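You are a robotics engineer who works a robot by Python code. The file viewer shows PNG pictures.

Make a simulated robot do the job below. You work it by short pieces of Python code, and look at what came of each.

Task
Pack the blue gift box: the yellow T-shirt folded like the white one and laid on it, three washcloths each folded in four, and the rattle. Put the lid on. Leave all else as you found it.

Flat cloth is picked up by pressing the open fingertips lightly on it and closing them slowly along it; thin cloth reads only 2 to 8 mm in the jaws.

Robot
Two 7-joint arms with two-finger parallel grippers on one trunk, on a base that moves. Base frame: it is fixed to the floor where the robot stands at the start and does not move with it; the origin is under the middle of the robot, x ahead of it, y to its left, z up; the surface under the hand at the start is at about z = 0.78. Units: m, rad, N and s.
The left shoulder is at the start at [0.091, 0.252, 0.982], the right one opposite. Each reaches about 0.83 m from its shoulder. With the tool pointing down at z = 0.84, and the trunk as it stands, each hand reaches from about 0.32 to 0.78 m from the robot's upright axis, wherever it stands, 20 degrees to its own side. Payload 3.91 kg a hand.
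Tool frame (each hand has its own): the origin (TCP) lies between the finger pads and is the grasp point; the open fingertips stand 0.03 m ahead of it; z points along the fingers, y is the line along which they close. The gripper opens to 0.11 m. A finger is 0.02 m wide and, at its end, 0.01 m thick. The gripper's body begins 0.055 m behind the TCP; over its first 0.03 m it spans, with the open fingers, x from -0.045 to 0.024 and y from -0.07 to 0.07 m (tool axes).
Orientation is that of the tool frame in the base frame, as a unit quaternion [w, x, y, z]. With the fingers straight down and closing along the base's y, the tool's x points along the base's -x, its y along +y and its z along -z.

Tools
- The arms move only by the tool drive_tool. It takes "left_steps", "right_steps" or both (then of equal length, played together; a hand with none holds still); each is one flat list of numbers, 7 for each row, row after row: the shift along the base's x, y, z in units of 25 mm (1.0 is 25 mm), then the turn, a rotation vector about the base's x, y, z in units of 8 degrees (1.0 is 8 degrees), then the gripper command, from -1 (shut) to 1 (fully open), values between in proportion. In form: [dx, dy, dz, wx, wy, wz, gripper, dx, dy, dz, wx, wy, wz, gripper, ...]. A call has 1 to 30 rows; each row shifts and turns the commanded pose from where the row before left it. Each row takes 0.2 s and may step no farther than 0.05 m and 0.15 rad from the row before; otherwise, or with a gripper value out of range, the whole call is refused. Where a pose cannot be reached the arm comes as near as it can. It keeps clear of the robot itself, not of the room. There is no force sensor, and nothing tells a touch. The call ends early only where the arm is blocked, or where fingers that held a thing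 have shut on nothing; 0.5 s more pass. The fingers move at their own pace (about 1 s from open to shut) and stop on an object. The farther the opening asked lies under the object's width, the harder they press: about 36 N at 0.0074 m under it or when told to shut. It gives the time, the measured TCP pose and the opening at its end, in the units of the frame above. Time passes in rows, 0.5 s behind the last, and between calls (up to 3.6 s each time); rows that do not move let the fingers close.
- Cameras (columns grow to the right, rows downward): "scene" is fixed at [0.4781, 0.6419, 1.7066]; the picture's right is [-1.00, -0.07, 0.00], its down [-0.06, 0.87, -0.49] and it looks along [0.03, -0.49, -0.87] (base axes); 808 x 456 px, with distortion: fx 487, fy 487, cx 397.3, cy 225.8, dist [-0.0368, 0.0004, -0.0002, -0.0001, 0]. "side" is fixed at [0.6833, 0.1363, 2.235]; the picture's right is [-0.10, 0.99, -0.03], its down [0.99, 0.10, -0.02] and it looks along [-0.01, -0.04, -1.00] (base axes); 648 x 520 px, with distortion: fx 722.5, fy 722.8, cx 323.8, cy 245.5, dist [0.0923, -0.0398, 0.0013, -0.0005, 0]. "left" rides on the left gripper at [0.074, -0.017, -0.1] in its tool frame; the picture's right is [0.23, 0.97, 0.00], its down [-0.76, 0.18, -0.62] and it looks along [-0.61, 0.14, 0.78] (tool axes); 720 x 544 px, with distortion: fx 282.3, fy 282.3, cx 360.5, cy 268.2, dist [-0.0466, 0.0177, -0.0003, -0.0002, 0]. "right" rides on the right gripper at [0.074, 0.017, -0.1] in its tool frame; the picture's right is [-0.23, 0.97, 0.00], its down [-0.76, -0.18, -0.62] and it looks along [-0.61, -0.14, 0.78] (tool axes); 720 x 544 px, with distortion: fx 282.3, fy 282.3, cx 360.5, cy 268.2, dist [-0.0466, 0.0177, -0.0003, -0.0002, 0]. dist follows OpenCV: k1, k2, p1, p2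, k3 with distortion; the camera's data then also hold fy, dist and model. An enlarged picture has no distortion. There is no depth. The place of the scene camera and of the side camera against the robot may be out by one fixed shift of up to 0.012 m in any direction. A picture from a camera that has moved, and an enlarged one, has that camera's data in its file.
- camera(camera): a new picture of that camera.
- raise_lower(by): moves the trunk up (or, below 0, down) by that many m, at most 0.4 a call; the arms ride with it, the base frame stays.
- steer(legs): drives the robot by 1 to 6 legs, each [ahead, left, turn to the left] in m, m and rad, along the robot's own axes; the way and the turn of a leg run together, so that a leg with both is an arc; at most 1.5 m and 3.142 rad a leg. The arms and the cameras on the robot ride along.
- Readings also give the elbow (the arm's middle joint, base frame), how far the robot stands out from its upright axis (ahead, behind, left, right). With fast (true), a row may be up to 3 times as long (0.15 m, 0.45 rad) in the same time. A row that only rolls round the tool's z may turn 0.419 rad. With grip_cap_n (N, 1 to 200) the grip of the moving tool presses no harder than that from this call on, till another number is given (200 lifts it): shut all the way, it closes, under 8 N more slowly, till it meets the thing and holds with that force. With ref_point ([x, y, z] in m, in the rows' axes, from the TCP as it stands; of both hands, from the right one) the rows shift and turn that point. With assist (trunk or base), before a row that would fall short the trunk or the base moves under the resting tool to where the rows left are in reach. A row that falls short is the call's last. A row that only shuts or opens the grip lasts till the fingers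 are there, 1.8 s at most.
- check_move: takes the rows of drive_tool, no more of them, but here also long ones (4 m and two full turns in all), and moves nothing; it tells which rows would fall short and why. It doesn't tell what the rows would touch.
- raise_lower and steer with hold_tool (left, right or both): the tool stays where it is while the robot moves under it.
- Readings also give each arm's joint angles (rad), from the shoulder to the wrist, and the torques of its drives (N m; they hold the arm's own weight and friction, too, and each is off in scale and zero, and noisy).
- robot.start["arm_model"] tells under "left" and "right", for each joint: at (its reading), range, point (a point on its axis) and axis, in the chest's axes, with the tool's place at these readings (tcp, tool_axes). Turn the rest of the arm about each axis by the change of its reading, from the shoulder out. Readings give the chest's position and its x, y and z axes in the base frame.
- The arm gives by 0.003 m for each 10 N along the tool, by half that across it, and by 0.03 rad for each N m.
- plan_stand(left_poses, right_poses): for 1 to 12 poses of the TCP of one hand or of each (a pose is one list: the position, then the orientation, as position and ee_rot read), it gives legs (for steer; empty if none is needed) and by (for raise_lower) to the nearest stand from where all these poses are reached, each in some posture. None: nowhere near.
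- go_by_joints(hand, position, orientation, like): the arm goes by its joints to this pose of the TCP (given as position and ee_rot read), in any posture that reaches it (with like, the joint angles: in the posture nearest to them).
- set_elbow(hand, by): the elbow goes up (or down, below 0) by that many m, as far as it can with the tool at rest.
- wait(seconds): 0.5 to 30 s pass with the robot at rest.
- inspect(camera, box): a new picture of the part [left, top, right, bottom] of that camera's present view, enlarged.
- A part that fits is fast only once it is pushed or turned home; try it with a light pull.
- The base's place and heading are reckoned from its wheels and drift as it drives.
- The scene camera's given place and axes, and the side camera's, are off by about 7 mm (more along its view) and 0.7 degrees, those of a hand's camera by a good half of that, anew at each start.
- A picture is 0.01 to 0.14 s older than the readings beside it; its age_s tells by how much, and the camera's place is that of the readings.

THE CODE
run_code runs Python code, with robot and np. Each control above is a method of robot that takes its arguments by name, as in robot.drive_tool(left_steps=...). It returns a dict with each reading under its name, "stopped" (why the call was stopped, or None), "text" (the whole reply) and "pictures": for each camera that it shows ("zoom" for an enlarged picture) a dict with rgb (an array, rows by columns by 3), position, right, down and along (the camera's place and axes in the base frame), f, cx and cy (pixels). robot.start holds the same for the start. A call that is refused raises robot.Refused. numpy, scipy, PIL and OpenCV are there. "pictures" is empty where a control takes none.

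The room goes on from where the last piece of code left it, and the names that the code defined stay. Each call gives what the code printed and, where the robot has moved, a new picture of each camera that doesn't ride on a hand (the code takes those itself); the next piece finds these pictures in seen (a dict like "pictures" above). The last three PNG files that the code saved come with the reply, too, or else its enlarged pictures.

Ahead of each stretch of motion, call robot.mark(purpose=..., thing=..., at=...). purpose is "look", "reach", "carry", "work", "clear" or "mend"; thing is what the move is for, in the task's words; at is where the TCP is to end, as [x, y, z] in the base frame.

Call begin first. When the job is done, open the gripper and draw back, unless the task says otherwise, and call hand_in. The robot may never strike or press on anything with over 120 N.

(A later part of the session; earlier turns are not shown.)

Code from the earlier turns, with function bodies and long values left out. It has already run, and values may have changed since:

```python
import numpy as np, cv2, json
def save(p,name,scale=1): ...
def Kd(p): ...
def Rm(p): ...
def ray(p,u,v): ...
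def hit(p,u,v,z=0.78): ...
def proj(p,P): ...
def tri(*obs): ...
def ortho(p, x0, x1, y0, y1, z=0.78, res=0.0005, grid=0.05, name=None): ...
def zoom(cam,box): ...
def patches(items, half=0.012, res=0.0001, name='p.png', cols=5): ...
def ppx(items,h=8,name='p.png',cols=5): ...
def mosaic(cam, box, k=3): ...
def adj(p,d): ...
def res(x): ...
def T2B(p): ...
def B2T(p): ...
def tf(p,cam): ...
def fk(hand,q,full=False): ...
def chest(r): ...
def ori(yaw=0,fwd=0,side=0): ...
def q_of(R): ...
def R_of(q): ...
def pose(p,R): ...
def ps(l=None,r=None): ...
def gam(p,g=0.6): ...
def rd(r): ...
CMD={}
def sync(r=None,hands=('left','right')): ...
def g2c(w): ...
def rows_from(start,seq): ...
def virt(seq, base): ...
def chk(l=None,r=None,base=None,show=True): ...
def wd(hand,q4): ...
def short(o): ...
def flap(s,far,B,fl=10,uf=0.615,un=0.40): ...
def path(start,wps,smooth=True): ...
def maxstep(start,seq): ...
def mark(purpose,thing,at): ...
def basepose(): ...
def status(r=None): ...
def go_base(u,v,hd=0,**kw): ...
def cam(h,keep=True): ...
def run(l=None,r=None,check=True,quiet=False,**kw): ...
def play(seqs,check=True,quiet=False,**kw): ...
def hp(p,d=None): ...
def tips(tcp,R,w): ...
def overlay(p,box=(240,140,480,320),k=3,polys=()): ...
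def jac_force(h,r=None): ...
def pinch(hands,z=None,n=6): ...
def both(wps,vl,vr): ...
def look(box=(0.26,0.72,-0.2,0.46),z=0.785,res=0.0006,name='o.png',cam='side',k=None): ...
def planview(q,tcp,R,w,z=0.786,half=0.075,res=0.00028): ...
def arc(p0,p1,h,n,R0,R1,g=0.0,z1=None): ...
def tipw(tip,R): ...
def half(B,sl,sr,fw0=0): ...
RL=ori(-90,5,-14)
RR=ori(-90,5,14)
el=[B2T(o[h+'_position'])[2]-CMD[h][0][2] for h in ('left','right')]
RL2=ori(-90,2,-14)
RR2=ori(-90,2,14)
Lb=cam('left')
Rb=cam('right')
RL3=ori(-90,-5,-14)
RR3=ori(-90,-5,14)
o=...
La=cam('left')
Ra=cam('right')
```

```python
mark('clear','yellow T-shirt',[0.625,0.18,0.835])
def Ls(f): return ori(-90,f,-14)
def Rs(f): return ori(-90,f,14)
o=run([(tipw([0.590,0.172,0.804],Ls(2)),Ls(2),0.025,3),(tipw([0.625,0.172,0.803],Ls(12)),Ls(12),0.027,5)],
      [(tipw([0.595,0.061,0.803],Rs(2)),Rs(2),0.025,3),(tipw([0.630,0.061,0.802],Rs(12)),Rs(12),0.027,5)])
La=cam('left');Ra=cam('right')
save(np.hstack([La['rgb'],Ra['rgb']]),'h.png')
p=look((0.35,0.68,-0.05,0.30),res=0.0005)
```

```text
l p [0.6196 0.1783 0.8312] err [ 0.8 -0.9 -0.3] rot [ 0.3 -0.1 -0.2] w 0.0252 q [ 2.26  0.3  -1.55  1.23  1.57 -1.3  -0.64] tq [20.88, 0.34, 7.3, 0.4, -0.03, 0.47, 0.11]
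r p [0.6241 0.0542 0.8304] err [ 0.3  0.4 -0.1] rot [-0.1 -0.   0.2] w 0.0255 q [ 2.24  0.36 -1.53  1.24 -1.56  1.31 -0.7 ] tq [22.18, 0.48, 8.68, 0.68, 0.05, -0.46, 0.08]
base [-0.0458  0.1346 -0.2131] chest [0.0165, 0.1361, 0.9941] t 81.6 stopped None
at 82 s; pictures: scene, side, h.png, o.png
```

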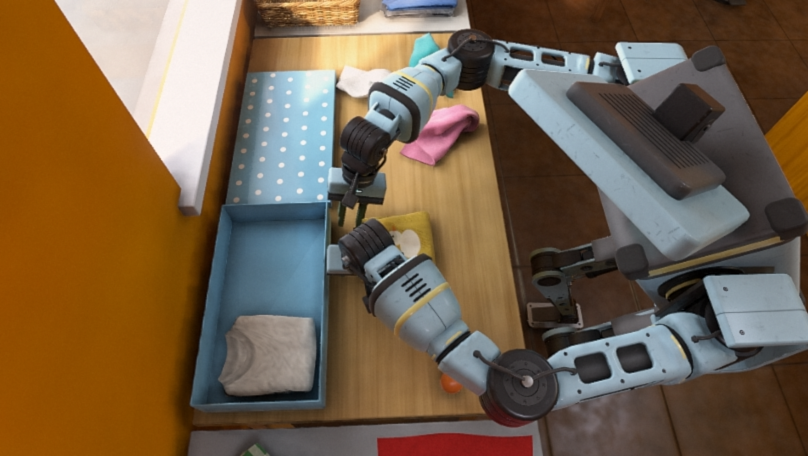

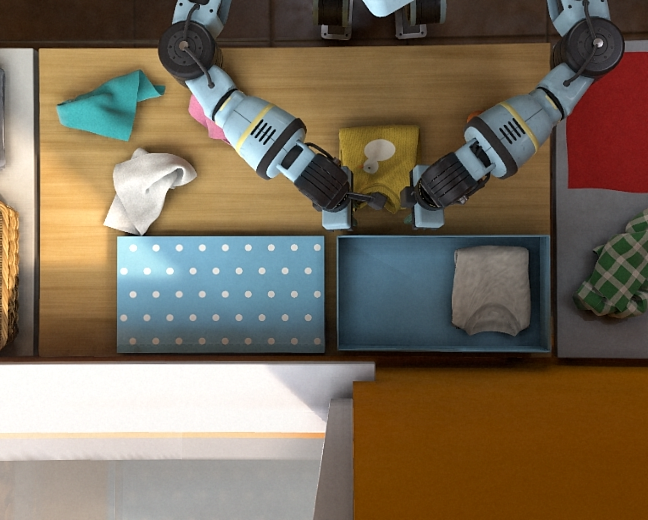

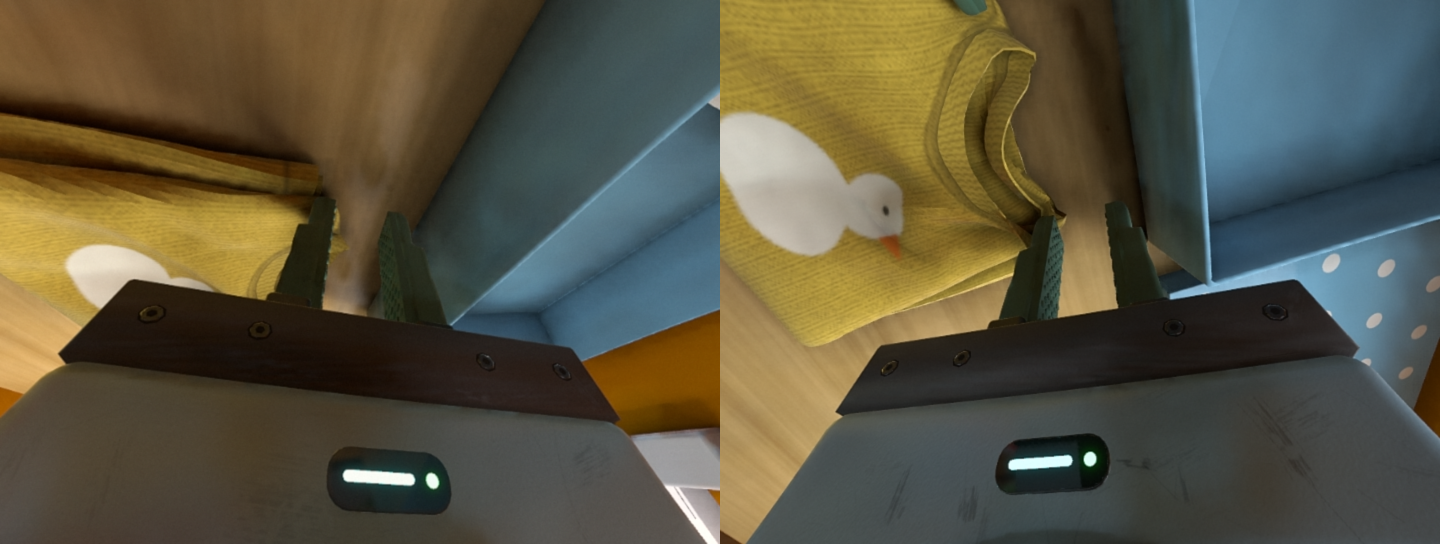

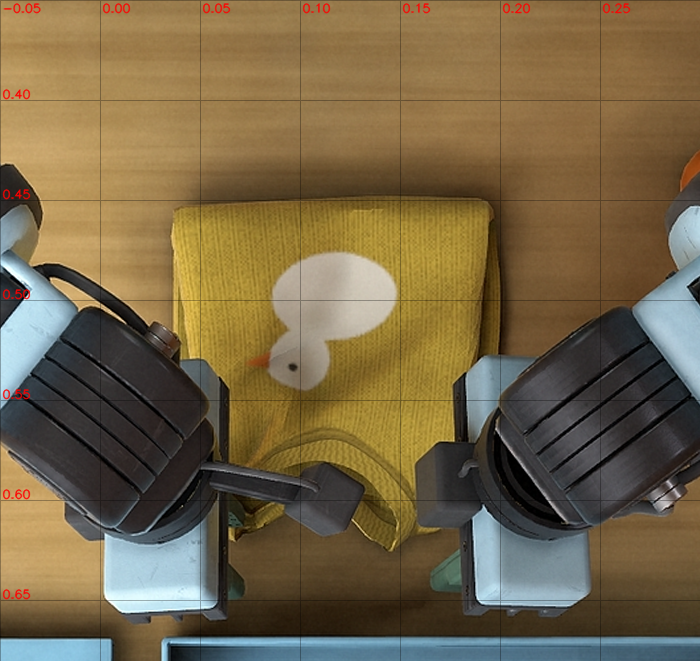

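```python
zk=zoom('side',[290,0,470,70]); zk2=zoom('scene',[500,225,640,340]); zk3=zoom('scene',[440,400,560,456])
save(gam(zk),'a.png'); save(gam(zk2),'b.png'); save(gam(zk3,0.5),'c.png')
```

```text
at 82 s; pictures: a.png, b.png, c.png
```

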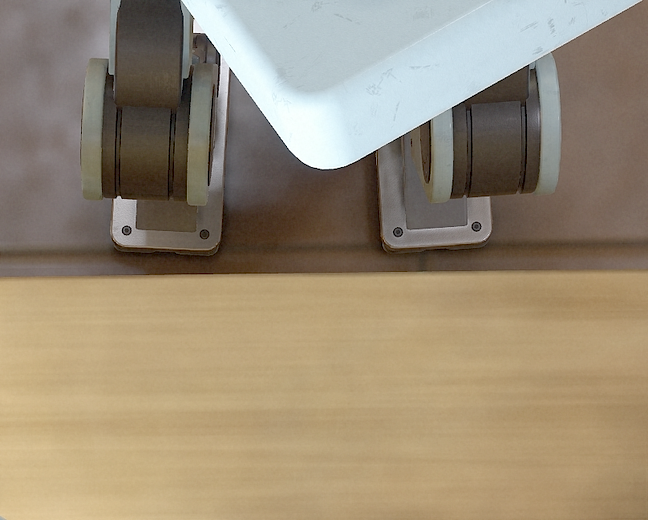

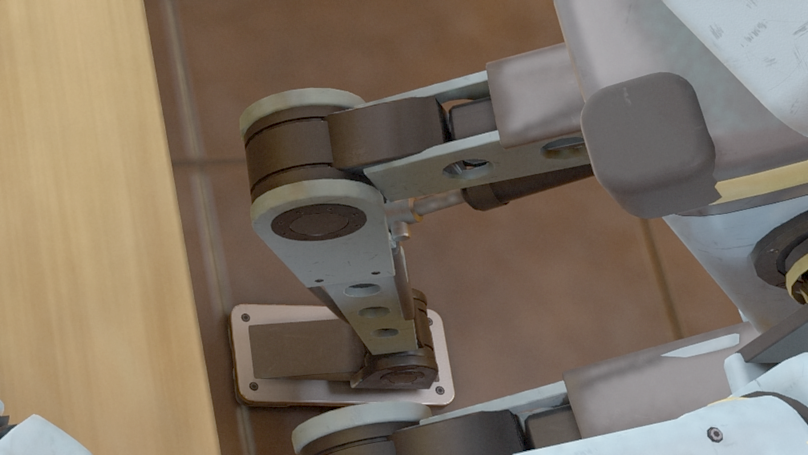

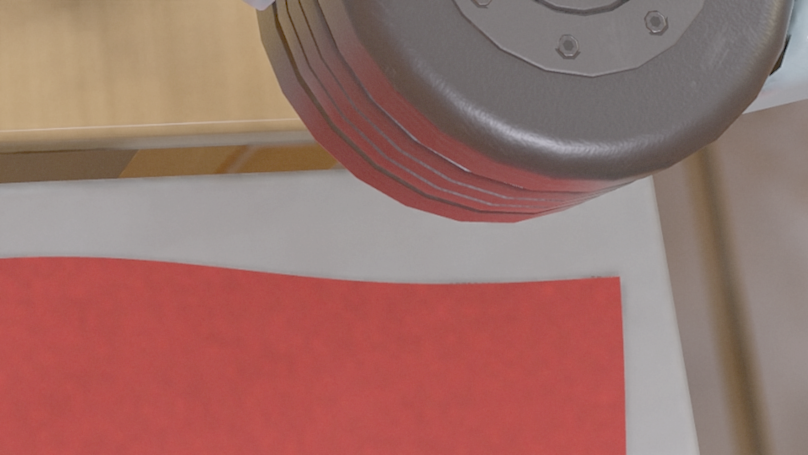

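```python
a=tf(zk,'side');b=tf(zk2,'scene')
print('knee centre',tri((a,212,133),(b,320,221)),'toe screw',tri((a,204,234),(b,254,387)))
print('knee front',hit(a,150,200,0.42),hit(a,490,196,0.42))
def boxseq(B,f0=25,uh=0.82):
    def seq(v,s):
        def w(u,z,f): R=ori(-90,f,s); return (tipw([u,v,z],R),R)
        return [w(0.6,1.02,5),w(0.72,1.02,f0),w(uh,0.98,f0),w(uh-0.03,0.92,f0),w(0.745,0.86,10),w(0.72,0.815,0)]
    return short(chk(seq(0.39,-14),seq(0.278,14),base=B,show=False))[:330]
for B in [(0.06,0.335,0),(0.06,0.30,0),(0.08,0.30,0),(0.08,0.27,0),(0.04,0.32,0)]:
    print(B,boxseq(B))
```

```text
knee centre (array([0.091 , 0.0548, 0.4241]), [0.00042630983744414044, 0.0004263098374441728]) toe screw (array([0.0394, 0.0465, 0.0186]), [0.00030980930767272473, 0.0003098093076726028])
knee front [0.1352 0.0117 0.42  ] [0.1357 0.2467 0.42  ]
(0.06, 0.335, 0) OK
(0.06, 0.3, 0) OK
(0.08, 0.3, 0) OK
(0.08, 0.27, 0) OK
(0.04, 0.32, 0) OK
at 82 s; pictures: scene, side
```

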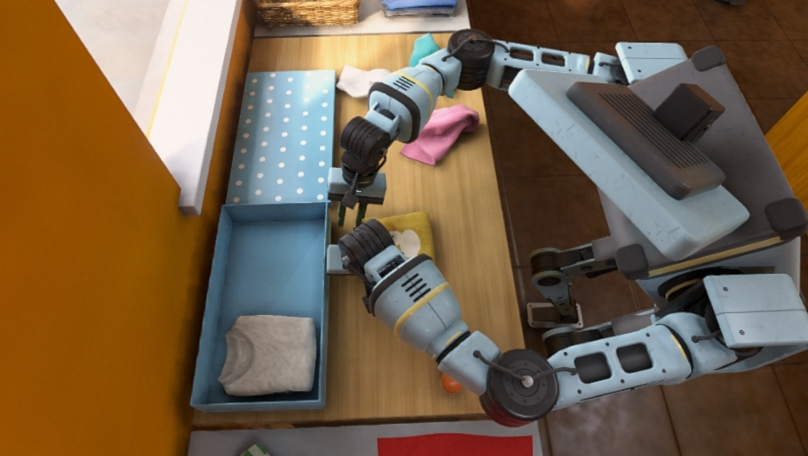

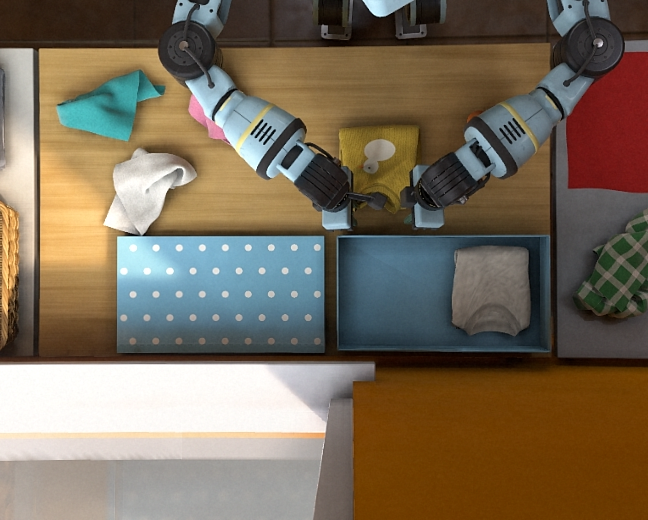

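```python
mark('reach','yellow T-shirt',[0.465,0.18,0.815])
def W(u,v,z,R,g,n): return (tipw([u,v,z],R),R,g,n)
o=run([W(0.622,0.173,0.832,Ls(10),0.03,2),W(0.53,0.175,0.85,Ls(6),0.042,4),W(0.468,0.175,0.825,Ls(4),0.045,4)],
      [W(0.627,0.060,0.831,Rs(10),0.03,2),W(0.535,0.059,0.85,Rs(6),0.042,4),W(0.473,0.059,0.825,Rs(4),0.045,4)])
La=cam('left');Ra=cam('right')
a=planview(hp(La),tipw([0.468,0.175,0.79],Ls(4)),Ls(4),0.045,z=0.797); b=planview(hp(Ra),tipw([0.473,0.059,0.79],Rs(4)),Rs(4),0.045,z=0.797)
save(np.hstack([a,b]),'h2.png')
p=look((0.40,0.90,-0.02,0.46),res=0.0006,z=0.797)
```

```text
l p [0.4663 0.1822 0.8542] err [ 0.4 -0.1  0.2] rot [0.2 0.1 0.1] w 0.0454 q [ 2.31  0.5  -1.52  1.83  1.67 -1.39 -0.23] tq [17.93, -0.56, 8.09, -0.22, 0.07, 0.26, 0.11]
r p [0.4706 0.0521 0.854 ] err [-0.3  0.3 -0. ] rot [ 0.2 -0.1  0.2] w 0.0454 q [ 2.3   0.58 -1.51  1.85 -1.46  1.4  -0.3 ] tq [17.44, -0.22, 8.96, -0.18, 0.25, -0.24, -0.04]
base [-0.0457  0.1346 -0.2131] chest [0.0166, 0.136, 0.9938] t 84.2 stopped None
at 84 s; pictures: scene, side, h2.png, o.png
```

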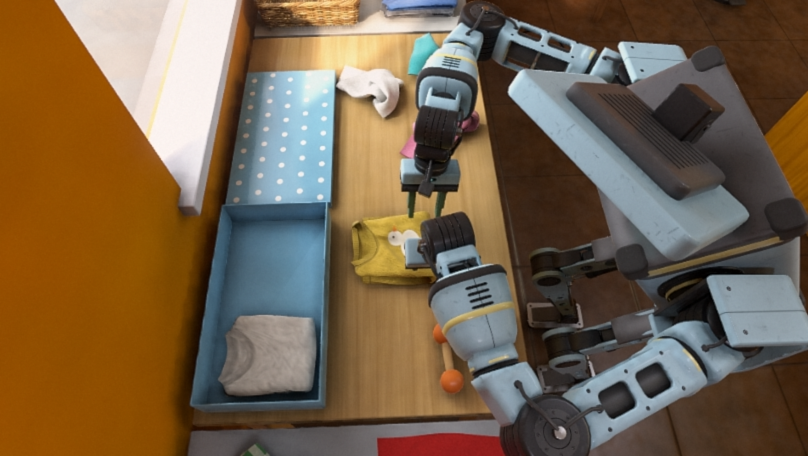

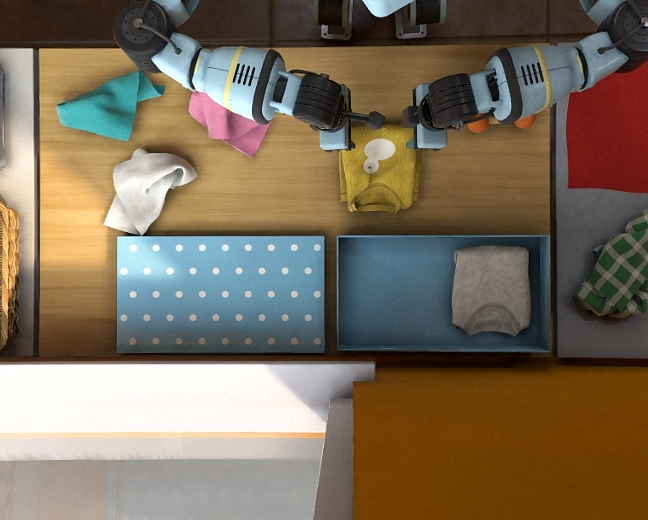

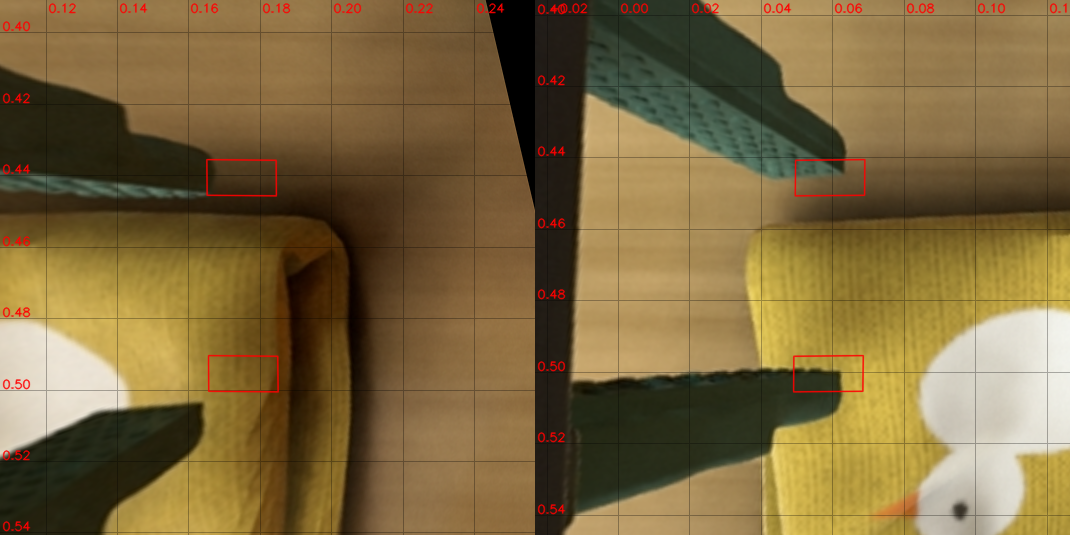

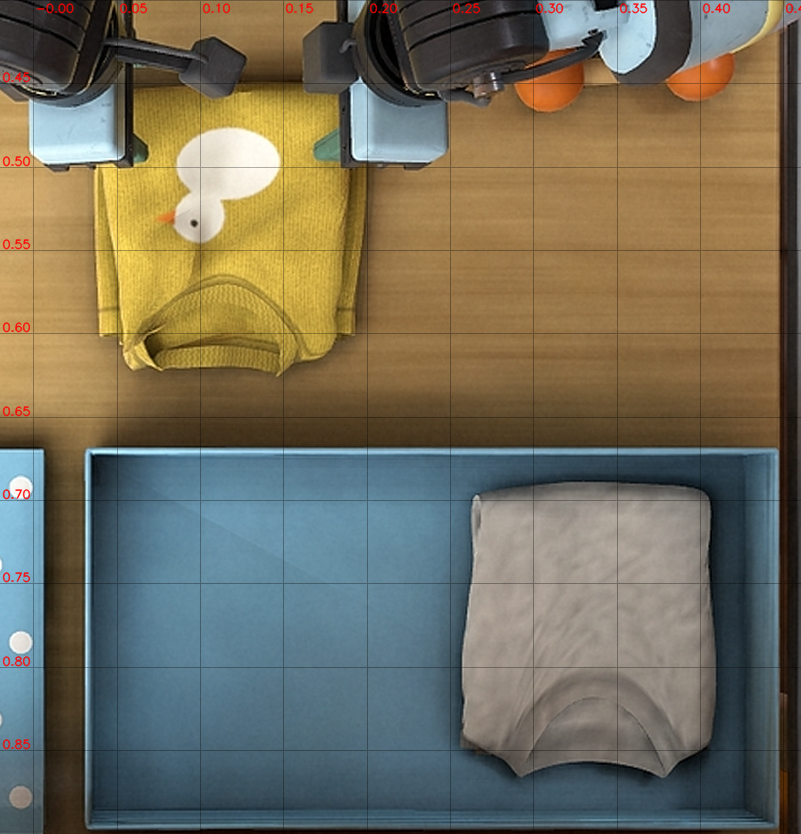

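```python
o=run([W(0.469,0.175,0.80,Ls(4),0.045,2),W(0.469,0.175,0.783,Ls(4),0.045,3)],[W(0.476,0.059,0.80,Rs(4),0.045,2),W(0.476,0.059,0.7825,Rs(4),0.045,3)])
el=[B2T(o[h+'_position'])[2]-CMD[h][0][2] for h in ('left','right')]
if min(el)>0.0015:
    o=run([W(0.470,0.175,0.783,Ls(1),0.016,5),W(0.470,0.175,0.783,Ls(1),0.0,1),W(0.470,0.175,0.783,Ls(1),0.0,1)],[W(0.477,0.059,0.7825,Rs(1),0.016,5),W(0.477,0.059,0.7825,Rs(1),0.0,1),W(0.477,0.059,0.7825,Rs(1),0.0,1)])
Lb=cam('left');Rb=cam('right')
save(np.hstack([Lb['rgb'],Rb['rgb']]),'h.png')
p=look((0.40,0.68,-0.02,0.26),res=0.0005,z=0.797)
```

```text
l p [0.4677 0.1817 0.8176] err [ 0.7 -0.5  5.6] rot [ 0.1 -0.6  0.2] w 0.0454 q [ 2.24  0.51 -1.56  1.84  1.58 -1.34 -0.23] tq [12.47, -0.33, 3.53, 0.17, 0.24, 0.14, 0.18]
r p [0.4735 0.0523 0.8163] err [-0.5  0.5  4.8] rot [ 0.3 -0.8  0.1] w 0.0454 q [ 2.24  0.58 -1.57  1.85 -1.54  1.32 -0.31] tq [13.64, -0.05, 5.6, 0.78, 0.29, -0.01, 0.16]
base [-0.0458  0.1346 -0.2131] chest [0.0149, 0.1359, 0.9954] t 85.6 stopped None
l p [0.4705 0.1813 0.8194] err [ 1.  -0.9  7.3] rot [-0.3 -0.8  0.1] w 0.007 q [ 2.23  0.5  -1.54  1.79  1.64 -1.36 -0.28] tq [11.42, 0.18, 2.65, 0.56, 0.52, -0.68, 0.09]
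r p [0.4765 0.0521 0.8183] err [-0.   0.3  6.7] rot [ 0.4 -0.9  0.2] w 0.0078 q [ 2.24  0.57 -1.56  1.8  -1.48  1.35 -0.35] tq [11.65, -0.39, 3.7, 1.25, 0.49, 0.36, 0.14]
base [-0.0457  0.1346 -0.2131] chest [0.015, 0.1356, 0.9953] t 87.4 stopped None
at 88 s; pictures: scene, side, h.png, o.png
```

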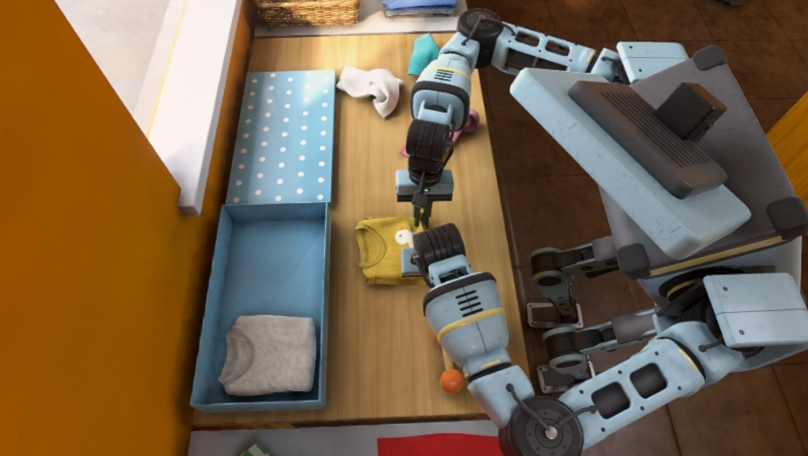

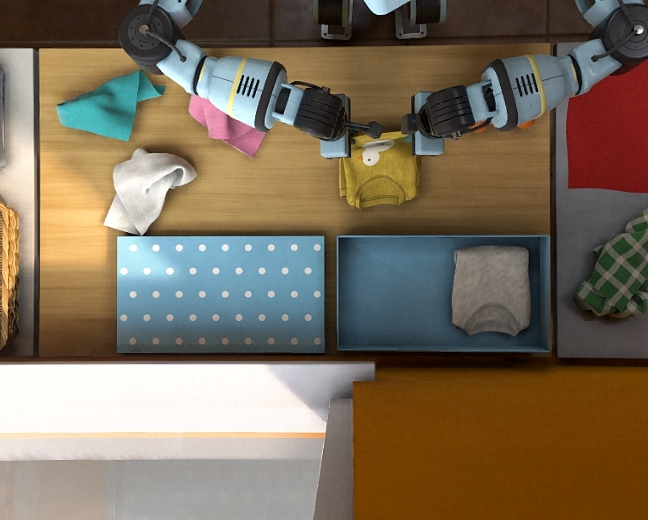

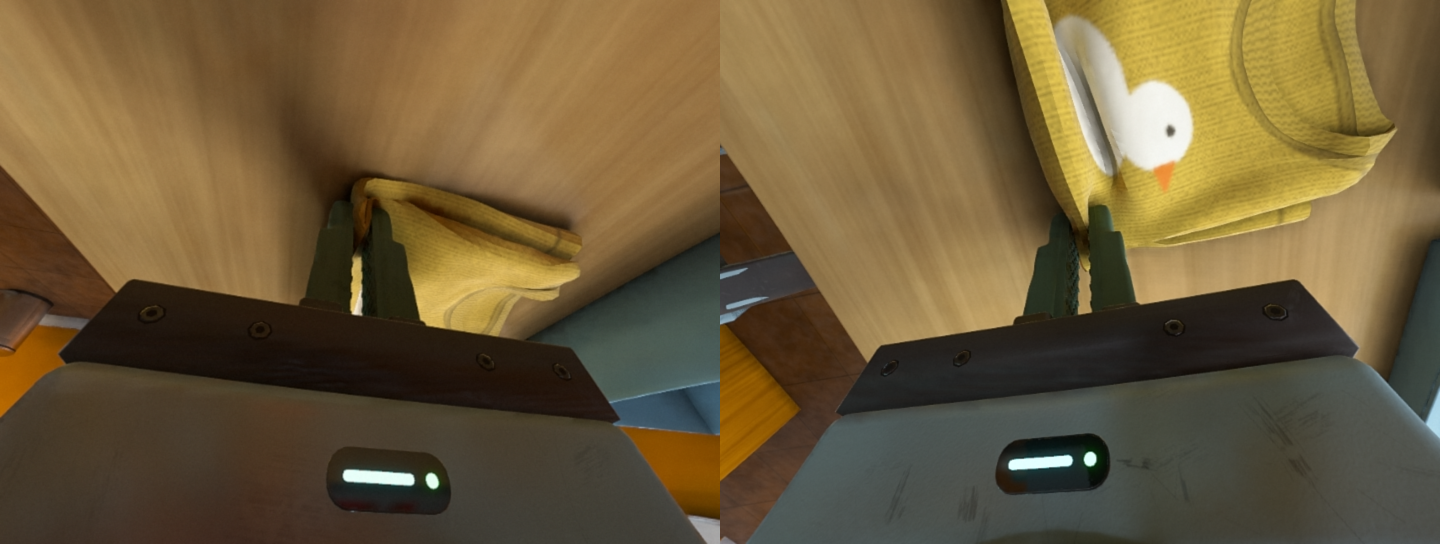

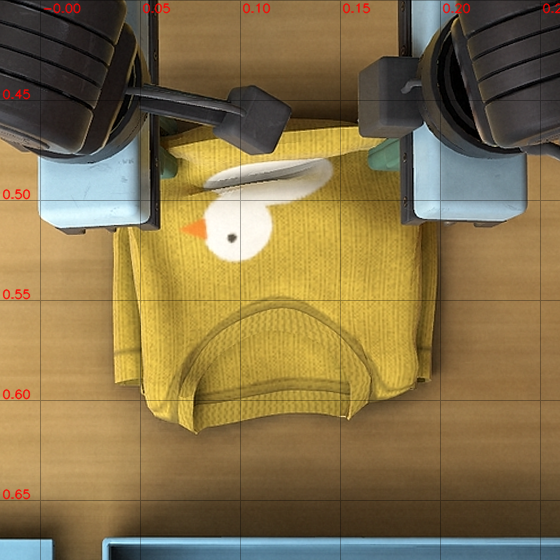

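```python
mark('carry','yellow T-shirt',[0.72,0.397,0.845])
o=run([W(0.485,0.175,0.84,Ls(8),0,4),W(0.545,0.18,0.94,Ls(22),0,6),W(0.60,0.195,1.02,Ls(32),0,6)],
      [W(0.492,0.059,0.84,Rs(8),0,4),W(0.551,0.064,0.94,Rs(22),0,6),W(0.605,0.079,1.02,Rs(32),0,6)])
Lb=cam('left');Rb=cam('right')
save(np.hstack([Lb['rgb'],Rb['rgb']]),'h.png')
save(zoom('scene',[280,130,480,330]),'z.png')
```

```text
l p [0.5849 0.2015 1.0444] err [ 0.6 -0.4 -0.2] rot [-0.1  0.  -0.2] w 0.0067 q [ 2.57  0.44 -1.42  1.5   1.49 -1.42 -0.46] tq [18.81, 0.64, 7.48, -1.56, -0.46, 0.48, 0.12]
r p [0.5897 0.0725 1.0445] err [ 0.4  0.3 -0.1] rot [ 0.2 -0.1  0.3] w 0.0067 q [ 2.57  0.4  -1.42  1.47 -1.65  1.4  -0.47] tq [19.68, 0.01, 8.42, -1.32, -0.42, -0.55, -0.02]
base [-0.0458  0.1346 -0.2131] chest [0.0163, 0.1358, 0.9948] t 91.2 stopped None
at 92 s; pictures: scene, side, h.png, z.png
```

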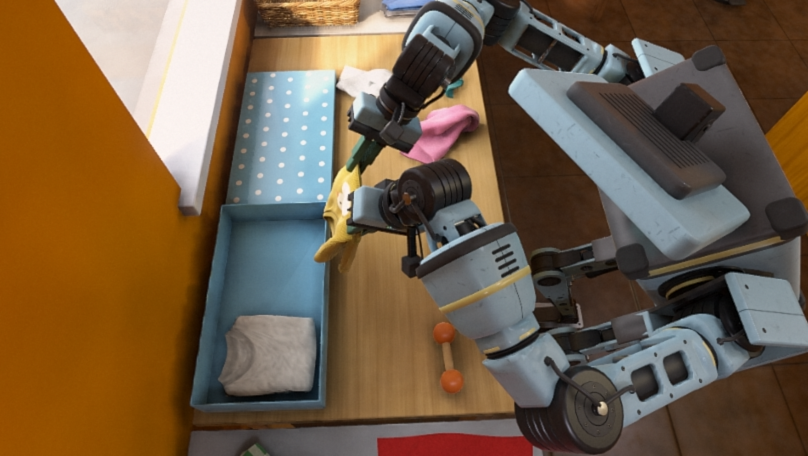

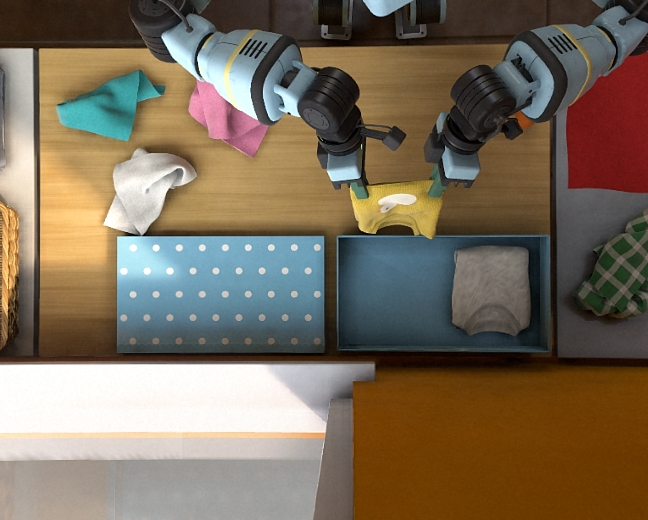

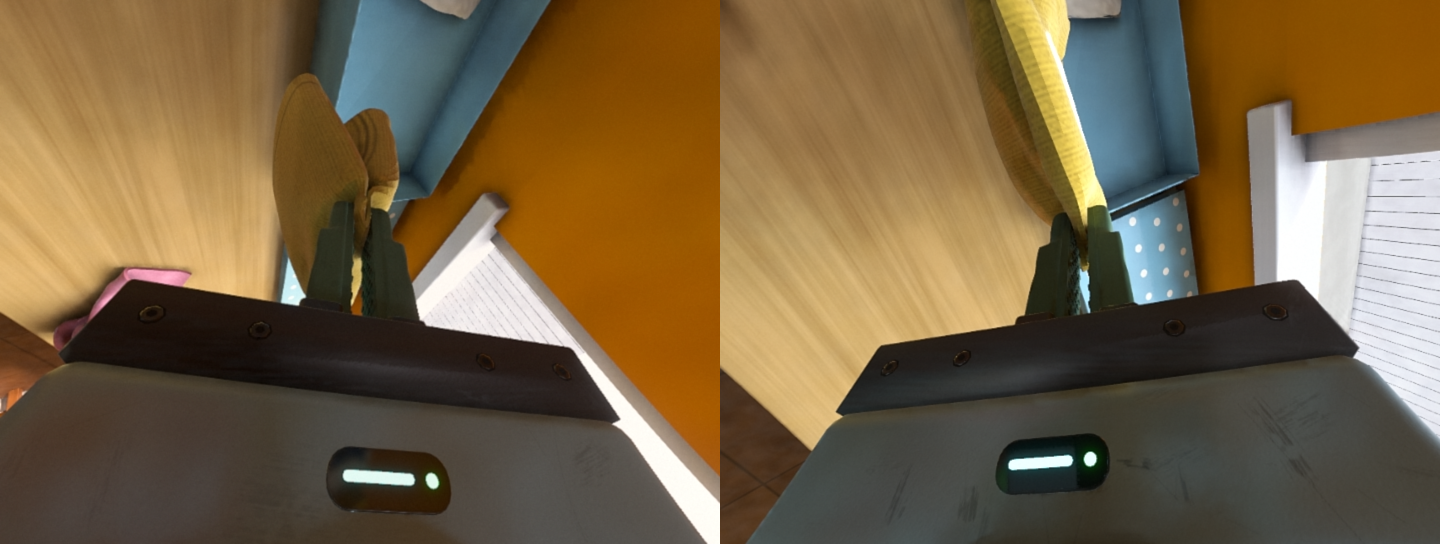

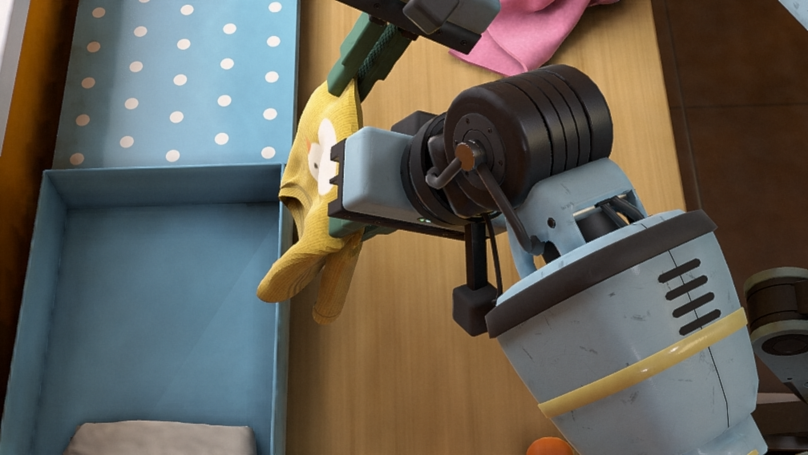

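```python
o=go_base(0.065,0.325,0)
Lb=cam('left');Rb=cam('right')
save(np.hstack([Lb['rgb'],Rb['rgb']]),'h.png')
zc=tf(zoom('scene',[185,240,385,420]),'scene'); save(zc,'z.png')
p=look((0.62,0.92,0.15,0.50),res=0.0005,z=0.80)
```

```text
l p [0.6796 0.3589 1.0443] err [0. 0. 0.] rot [0. 0. 0.] w 0.0067 q [ 2.57  0.44 -1.42  1.51  1.49 -1.42 -0.46] tq [18.81, 0.02, 7.39, -1.81, -0.44, 0.53, 0.07]
r p [0.6838 0.2289 1.044 ] err [0. 0. 0.] rot [0. 0. 0.] w 0.0067 q [ 2.57  0.4  -1.42  1.47 -1.65  1.4  -0.47] tq [19.09, 0.14, 8.33, -1.35, -0.4, -0.42, 0.06]
base [ 0.0524  0.2932 -0.4423] chest [0.0938, 0.3039, 0.9949] t 99.4 stopped stopped in leg 1: the robot was blocked (the scanner: something stands in the base's way); the commanded pose is now the measured one
at 100 s; pictures: scene, side, h.png, z.png, o.png
```

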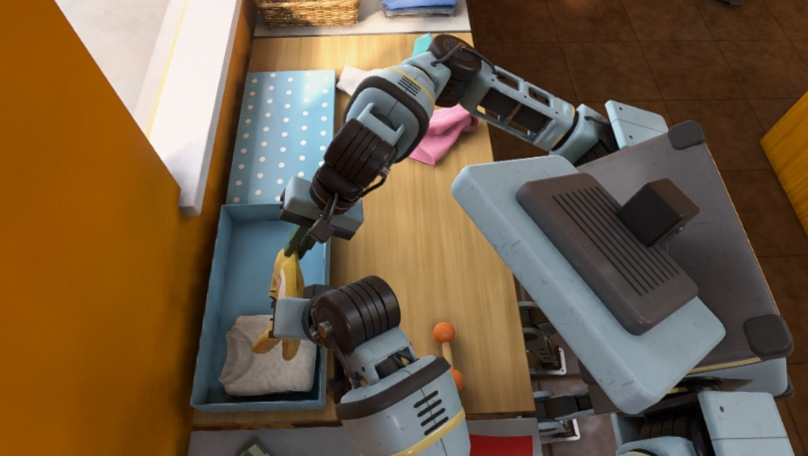

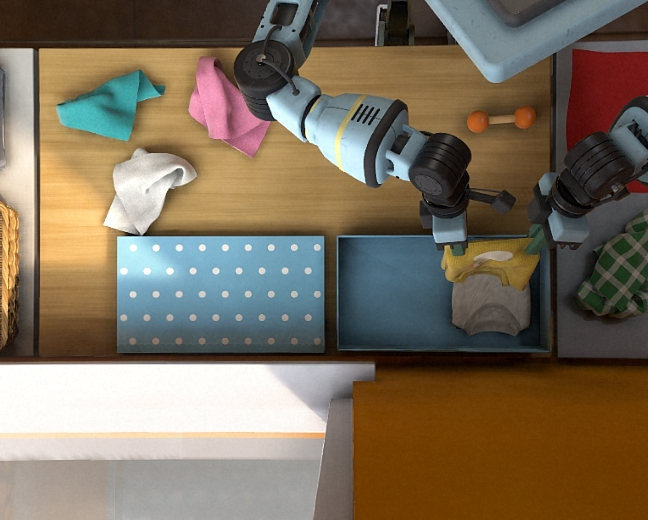

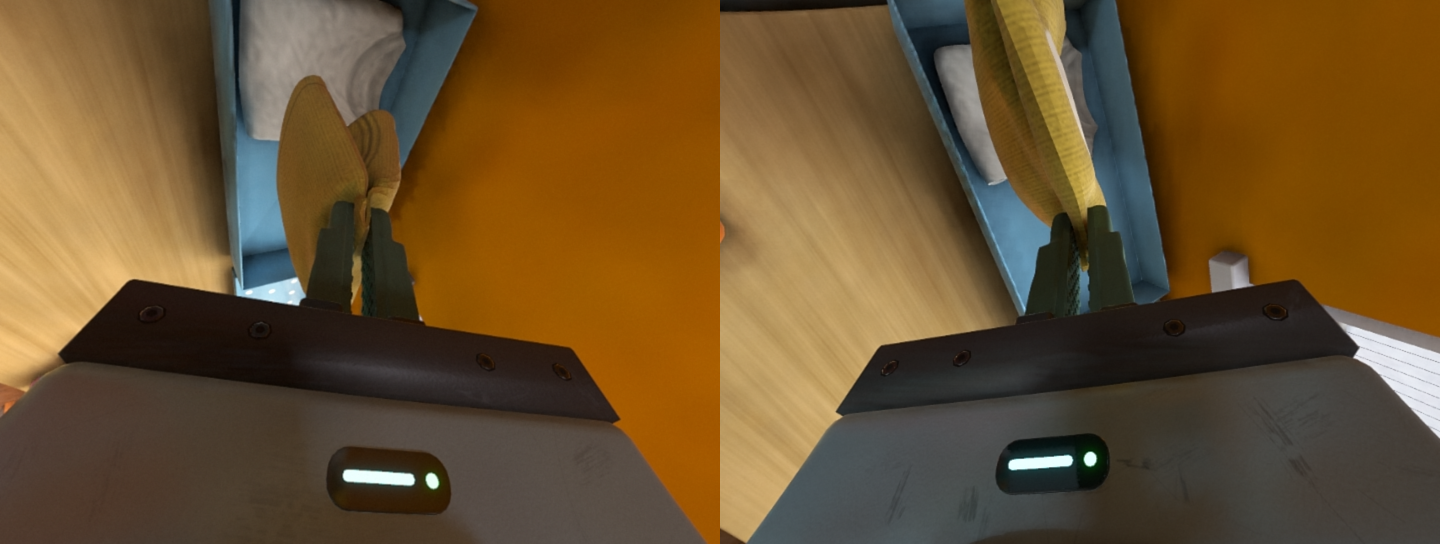

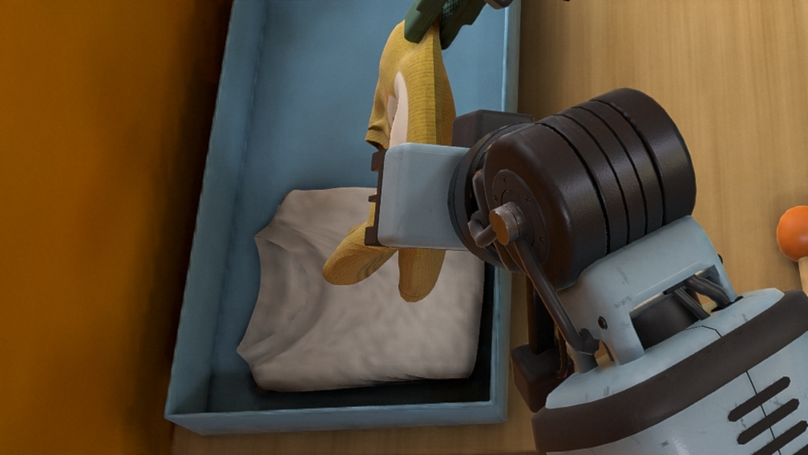

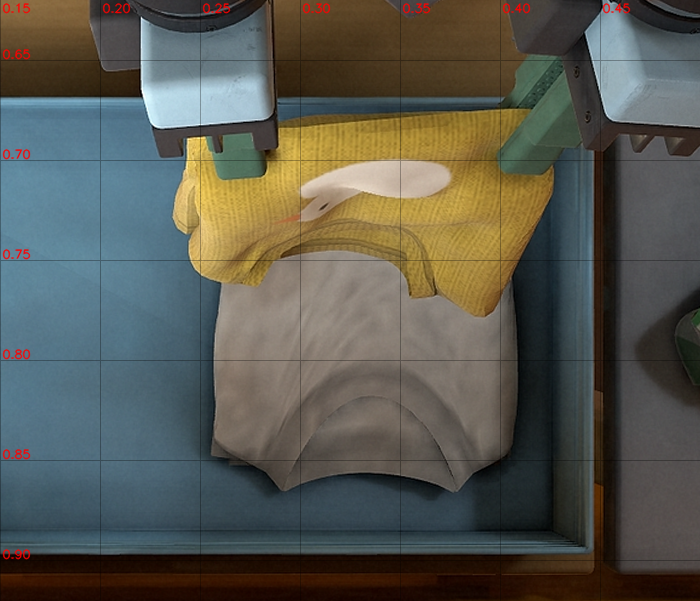

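```python
print(o['text'].split('\n')[0:2])
ims=[ortho(hp(q),0.62,0.93,-0.02,0.48,z=0.847,res=0.0008) for q in (Lb,Rb)]
save(np.hstack(ims),'o.png')
zs=tf(zoom('side',[430,220,560,330]),'side')
# shoulder lobe and hem corner, left side
print('lobe',tri((zc,328,272),(zs,*proj(zs,[0.777,0.39,0.80])[0]),(hp(Lb),378,110)))
print('hem',tri((zc,415,300),(hp(Lb),310,75)))
print(boxseq(None,32,0.82))
```

```text
['clock: 99.4', 'left_position: [0.6384, 0.428, 1.0443]']
lobe (array([0.7698, 0.3608, 0.9171]), [0.0020921910488899994, 0.002519568875451589, 0.002332090473524271])
hem (array([0.7178, 0.372 , 0.8927]), [0.0008159264294167187, 0.0008159264294165436])
OK
at 100 s; pictures: scene, side, o.png
```

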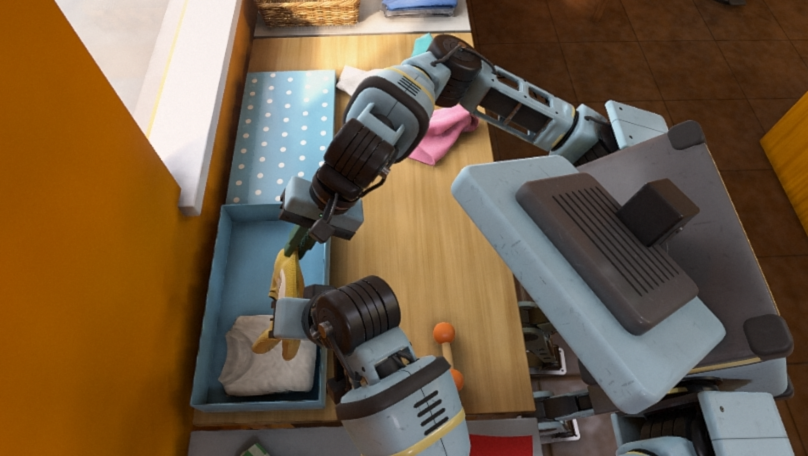

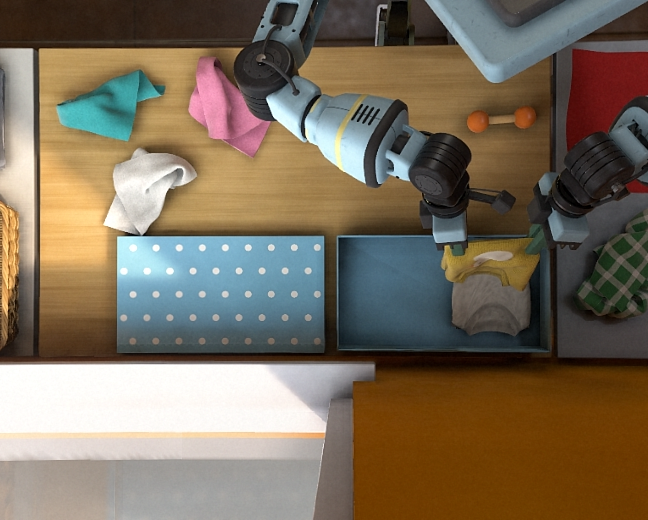

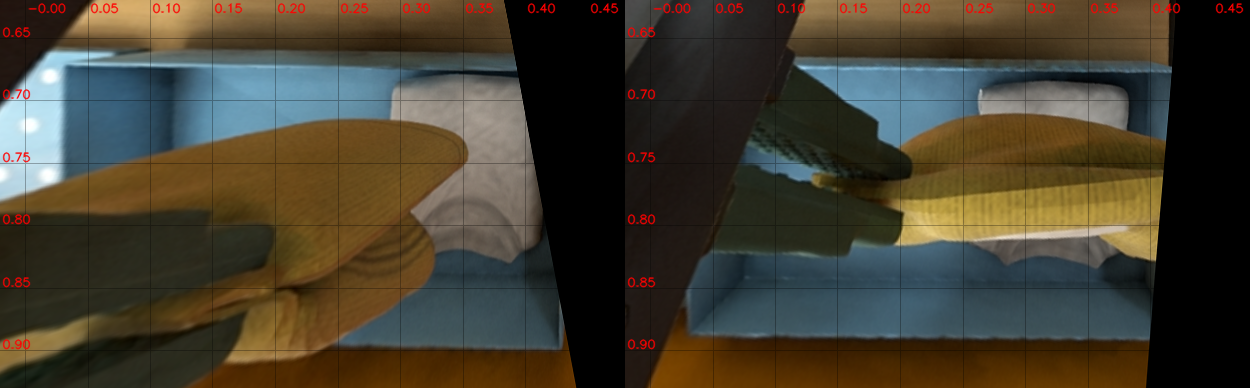

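```python
def LR(lst,vl,vr,dur=0.004):
    return [W(u,vl+dv,z,Ls(f),g,n) for u,dv,z,f,g,n in lst],[W(u+dur,vr+dv,z,Rs(f),g,n) for u,dv,z,f,g,n in lst]
l,r=LR([(0.775,-0.008,1.005,32,0,5),(0.806,0,0.968,32,0,4),(0.824,0,0.94,32,0,3),(0.806,0,0.905,28,0,3),(0.772,0,0.866,20,0,4),(0.742,0,0.834,10,0,4),(0.723,0,0.815,4,0,4)],0.390,0.274)
o=run(l,r)
Lb=cam('left');Rb=cam('right')
save(np.hstack([Lb['rgb'],Rb['rgb']]),'h.png')
zc=tf(zoom('scene',[185,280,365,420]),'scene'); save(zc,'z.png')
p=look((0.62,0.92,0.15,0.50),res=0.0005,z=0.81)
```

```text
l p [0.7214 0.3966 0.8472] err [ 0.5 -0.7  3.2] rot [-0.2 -0.3  0.2] w 0.0067 q [ 2.23  0.36 -1.45  1.11  1.66 -1.47 -0.81] tq [18.2, -0.19, 4.92, 1.02, 0.39, -0.55, 0.14]
r p [0.7248 0.2665 0.8455] err [-0.1 -0.3  1.5] rot [ 0.2 -0.1 -0.2] w 0.0067 q [ 2.24  0.12 -1.45  0.9  -1.5   1.46 -0.79] tq [20.12, -0.01, 6.35, 1.05, 0.43, 0.18, 0.05]
base [ 0.0524  0.2932 -0.4423] chest [0.0935, 0.3037, 0.9946] t 105.5 stopped None
at 106 s; pictures: scene, side, h.png, z.png, o.png
```

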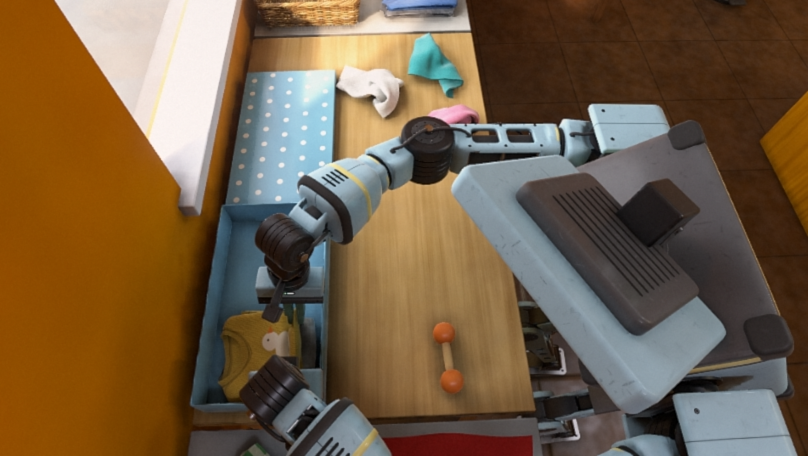

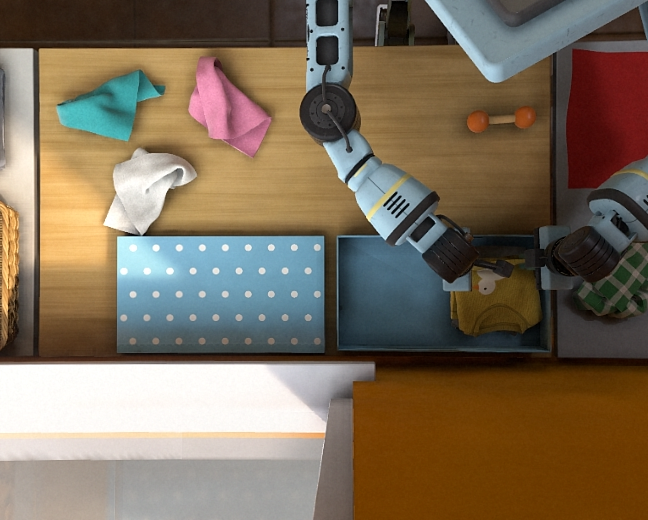

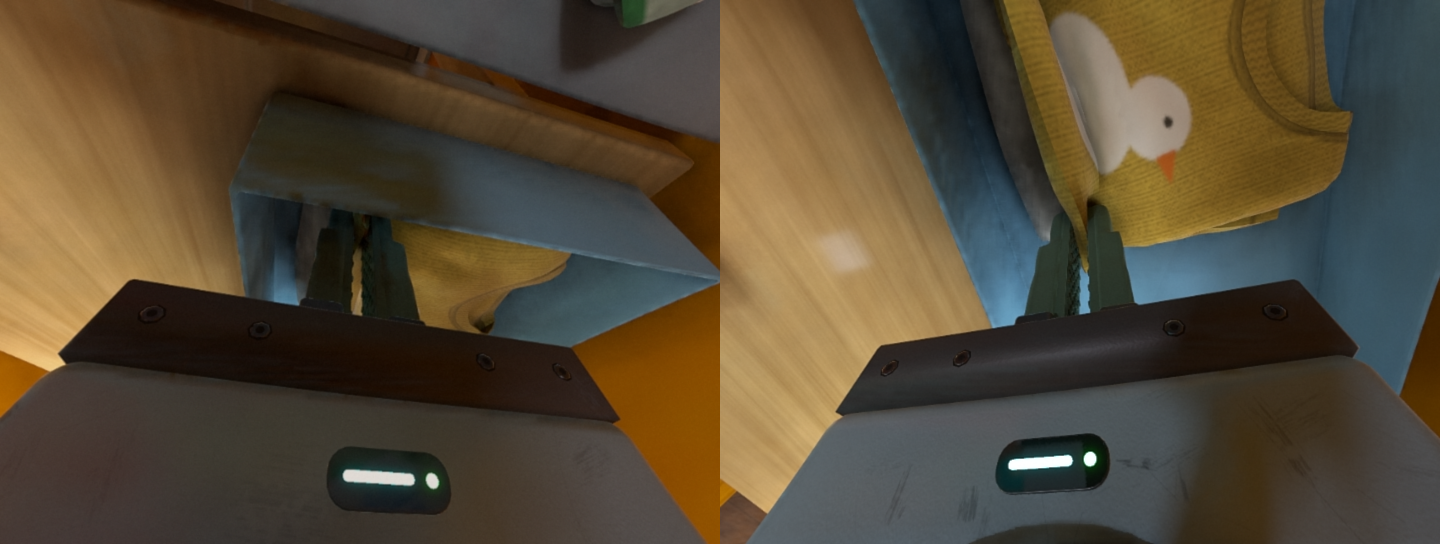

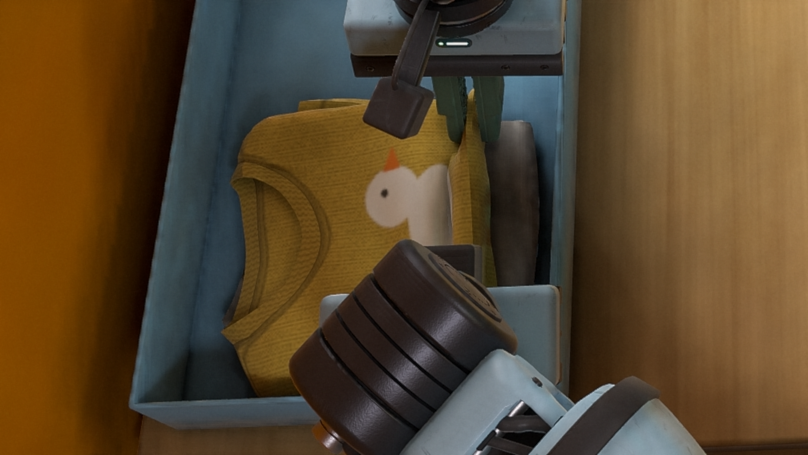

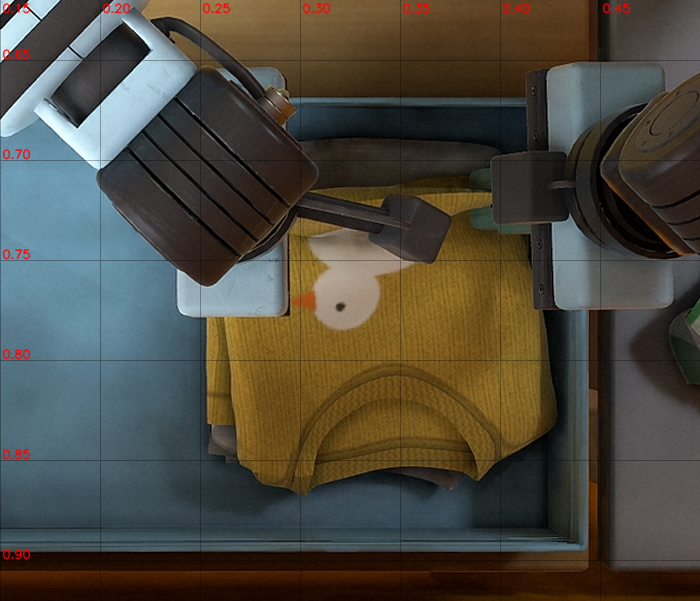

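```python
mark('clear','yellow T-shirt',[0.70,0.39,0.92])
l,r=LR([(0.722,0,0.822,2,0.034,4),(0.716,0,0.838,2,0.036,2),(0.71,0,0.862,4,0.036,2),(0.66,0,0.90,6,0.036,4)],0.390,0.274)
o=run(l,r)
Lb=cam('left');Rb=cam('right')
save(np.hstack([Lb['rgb'],Rb['rgb']]),'h.png')
zc=tf(zoom('scene',[185,280,365,420]),'scene'); save(zc,'z.png')
p=look((0.62,0.92,0.15,0.50),res=0.0005,z=0.82)
```

```text
l p [0.6562 0.398  0.929 ] err [-0.7  0.7  0.1] rot [0.1 0.1 0. ] w 0.037 q [ 2.36  0.5  -1.41  1.44  1.72 -1.56 -0.58] tq [19.95, -0.87, 7.68, -0.58, 0.2, 0.3, 0.03]
r p [0.6608 0.2663 0.9289] err [-0.1 -0.5 -0. ] rot [ 0.3 -0.  -0. ] w 0.0367 q [ 2.37  0.27 -1.41  1.29 -1.44  1.53 -0.53] tq [20.94, -0.05, 8.38, -0.33, 0.26, -0.28, 0.02]
base [ 0.0524  0.2932 -0.4423] chest [0.0938, 0.3039, 0.9954] t 109.4 stopped None
at 109 s; pictures: scene, side, h.png, z.png, o.png
```

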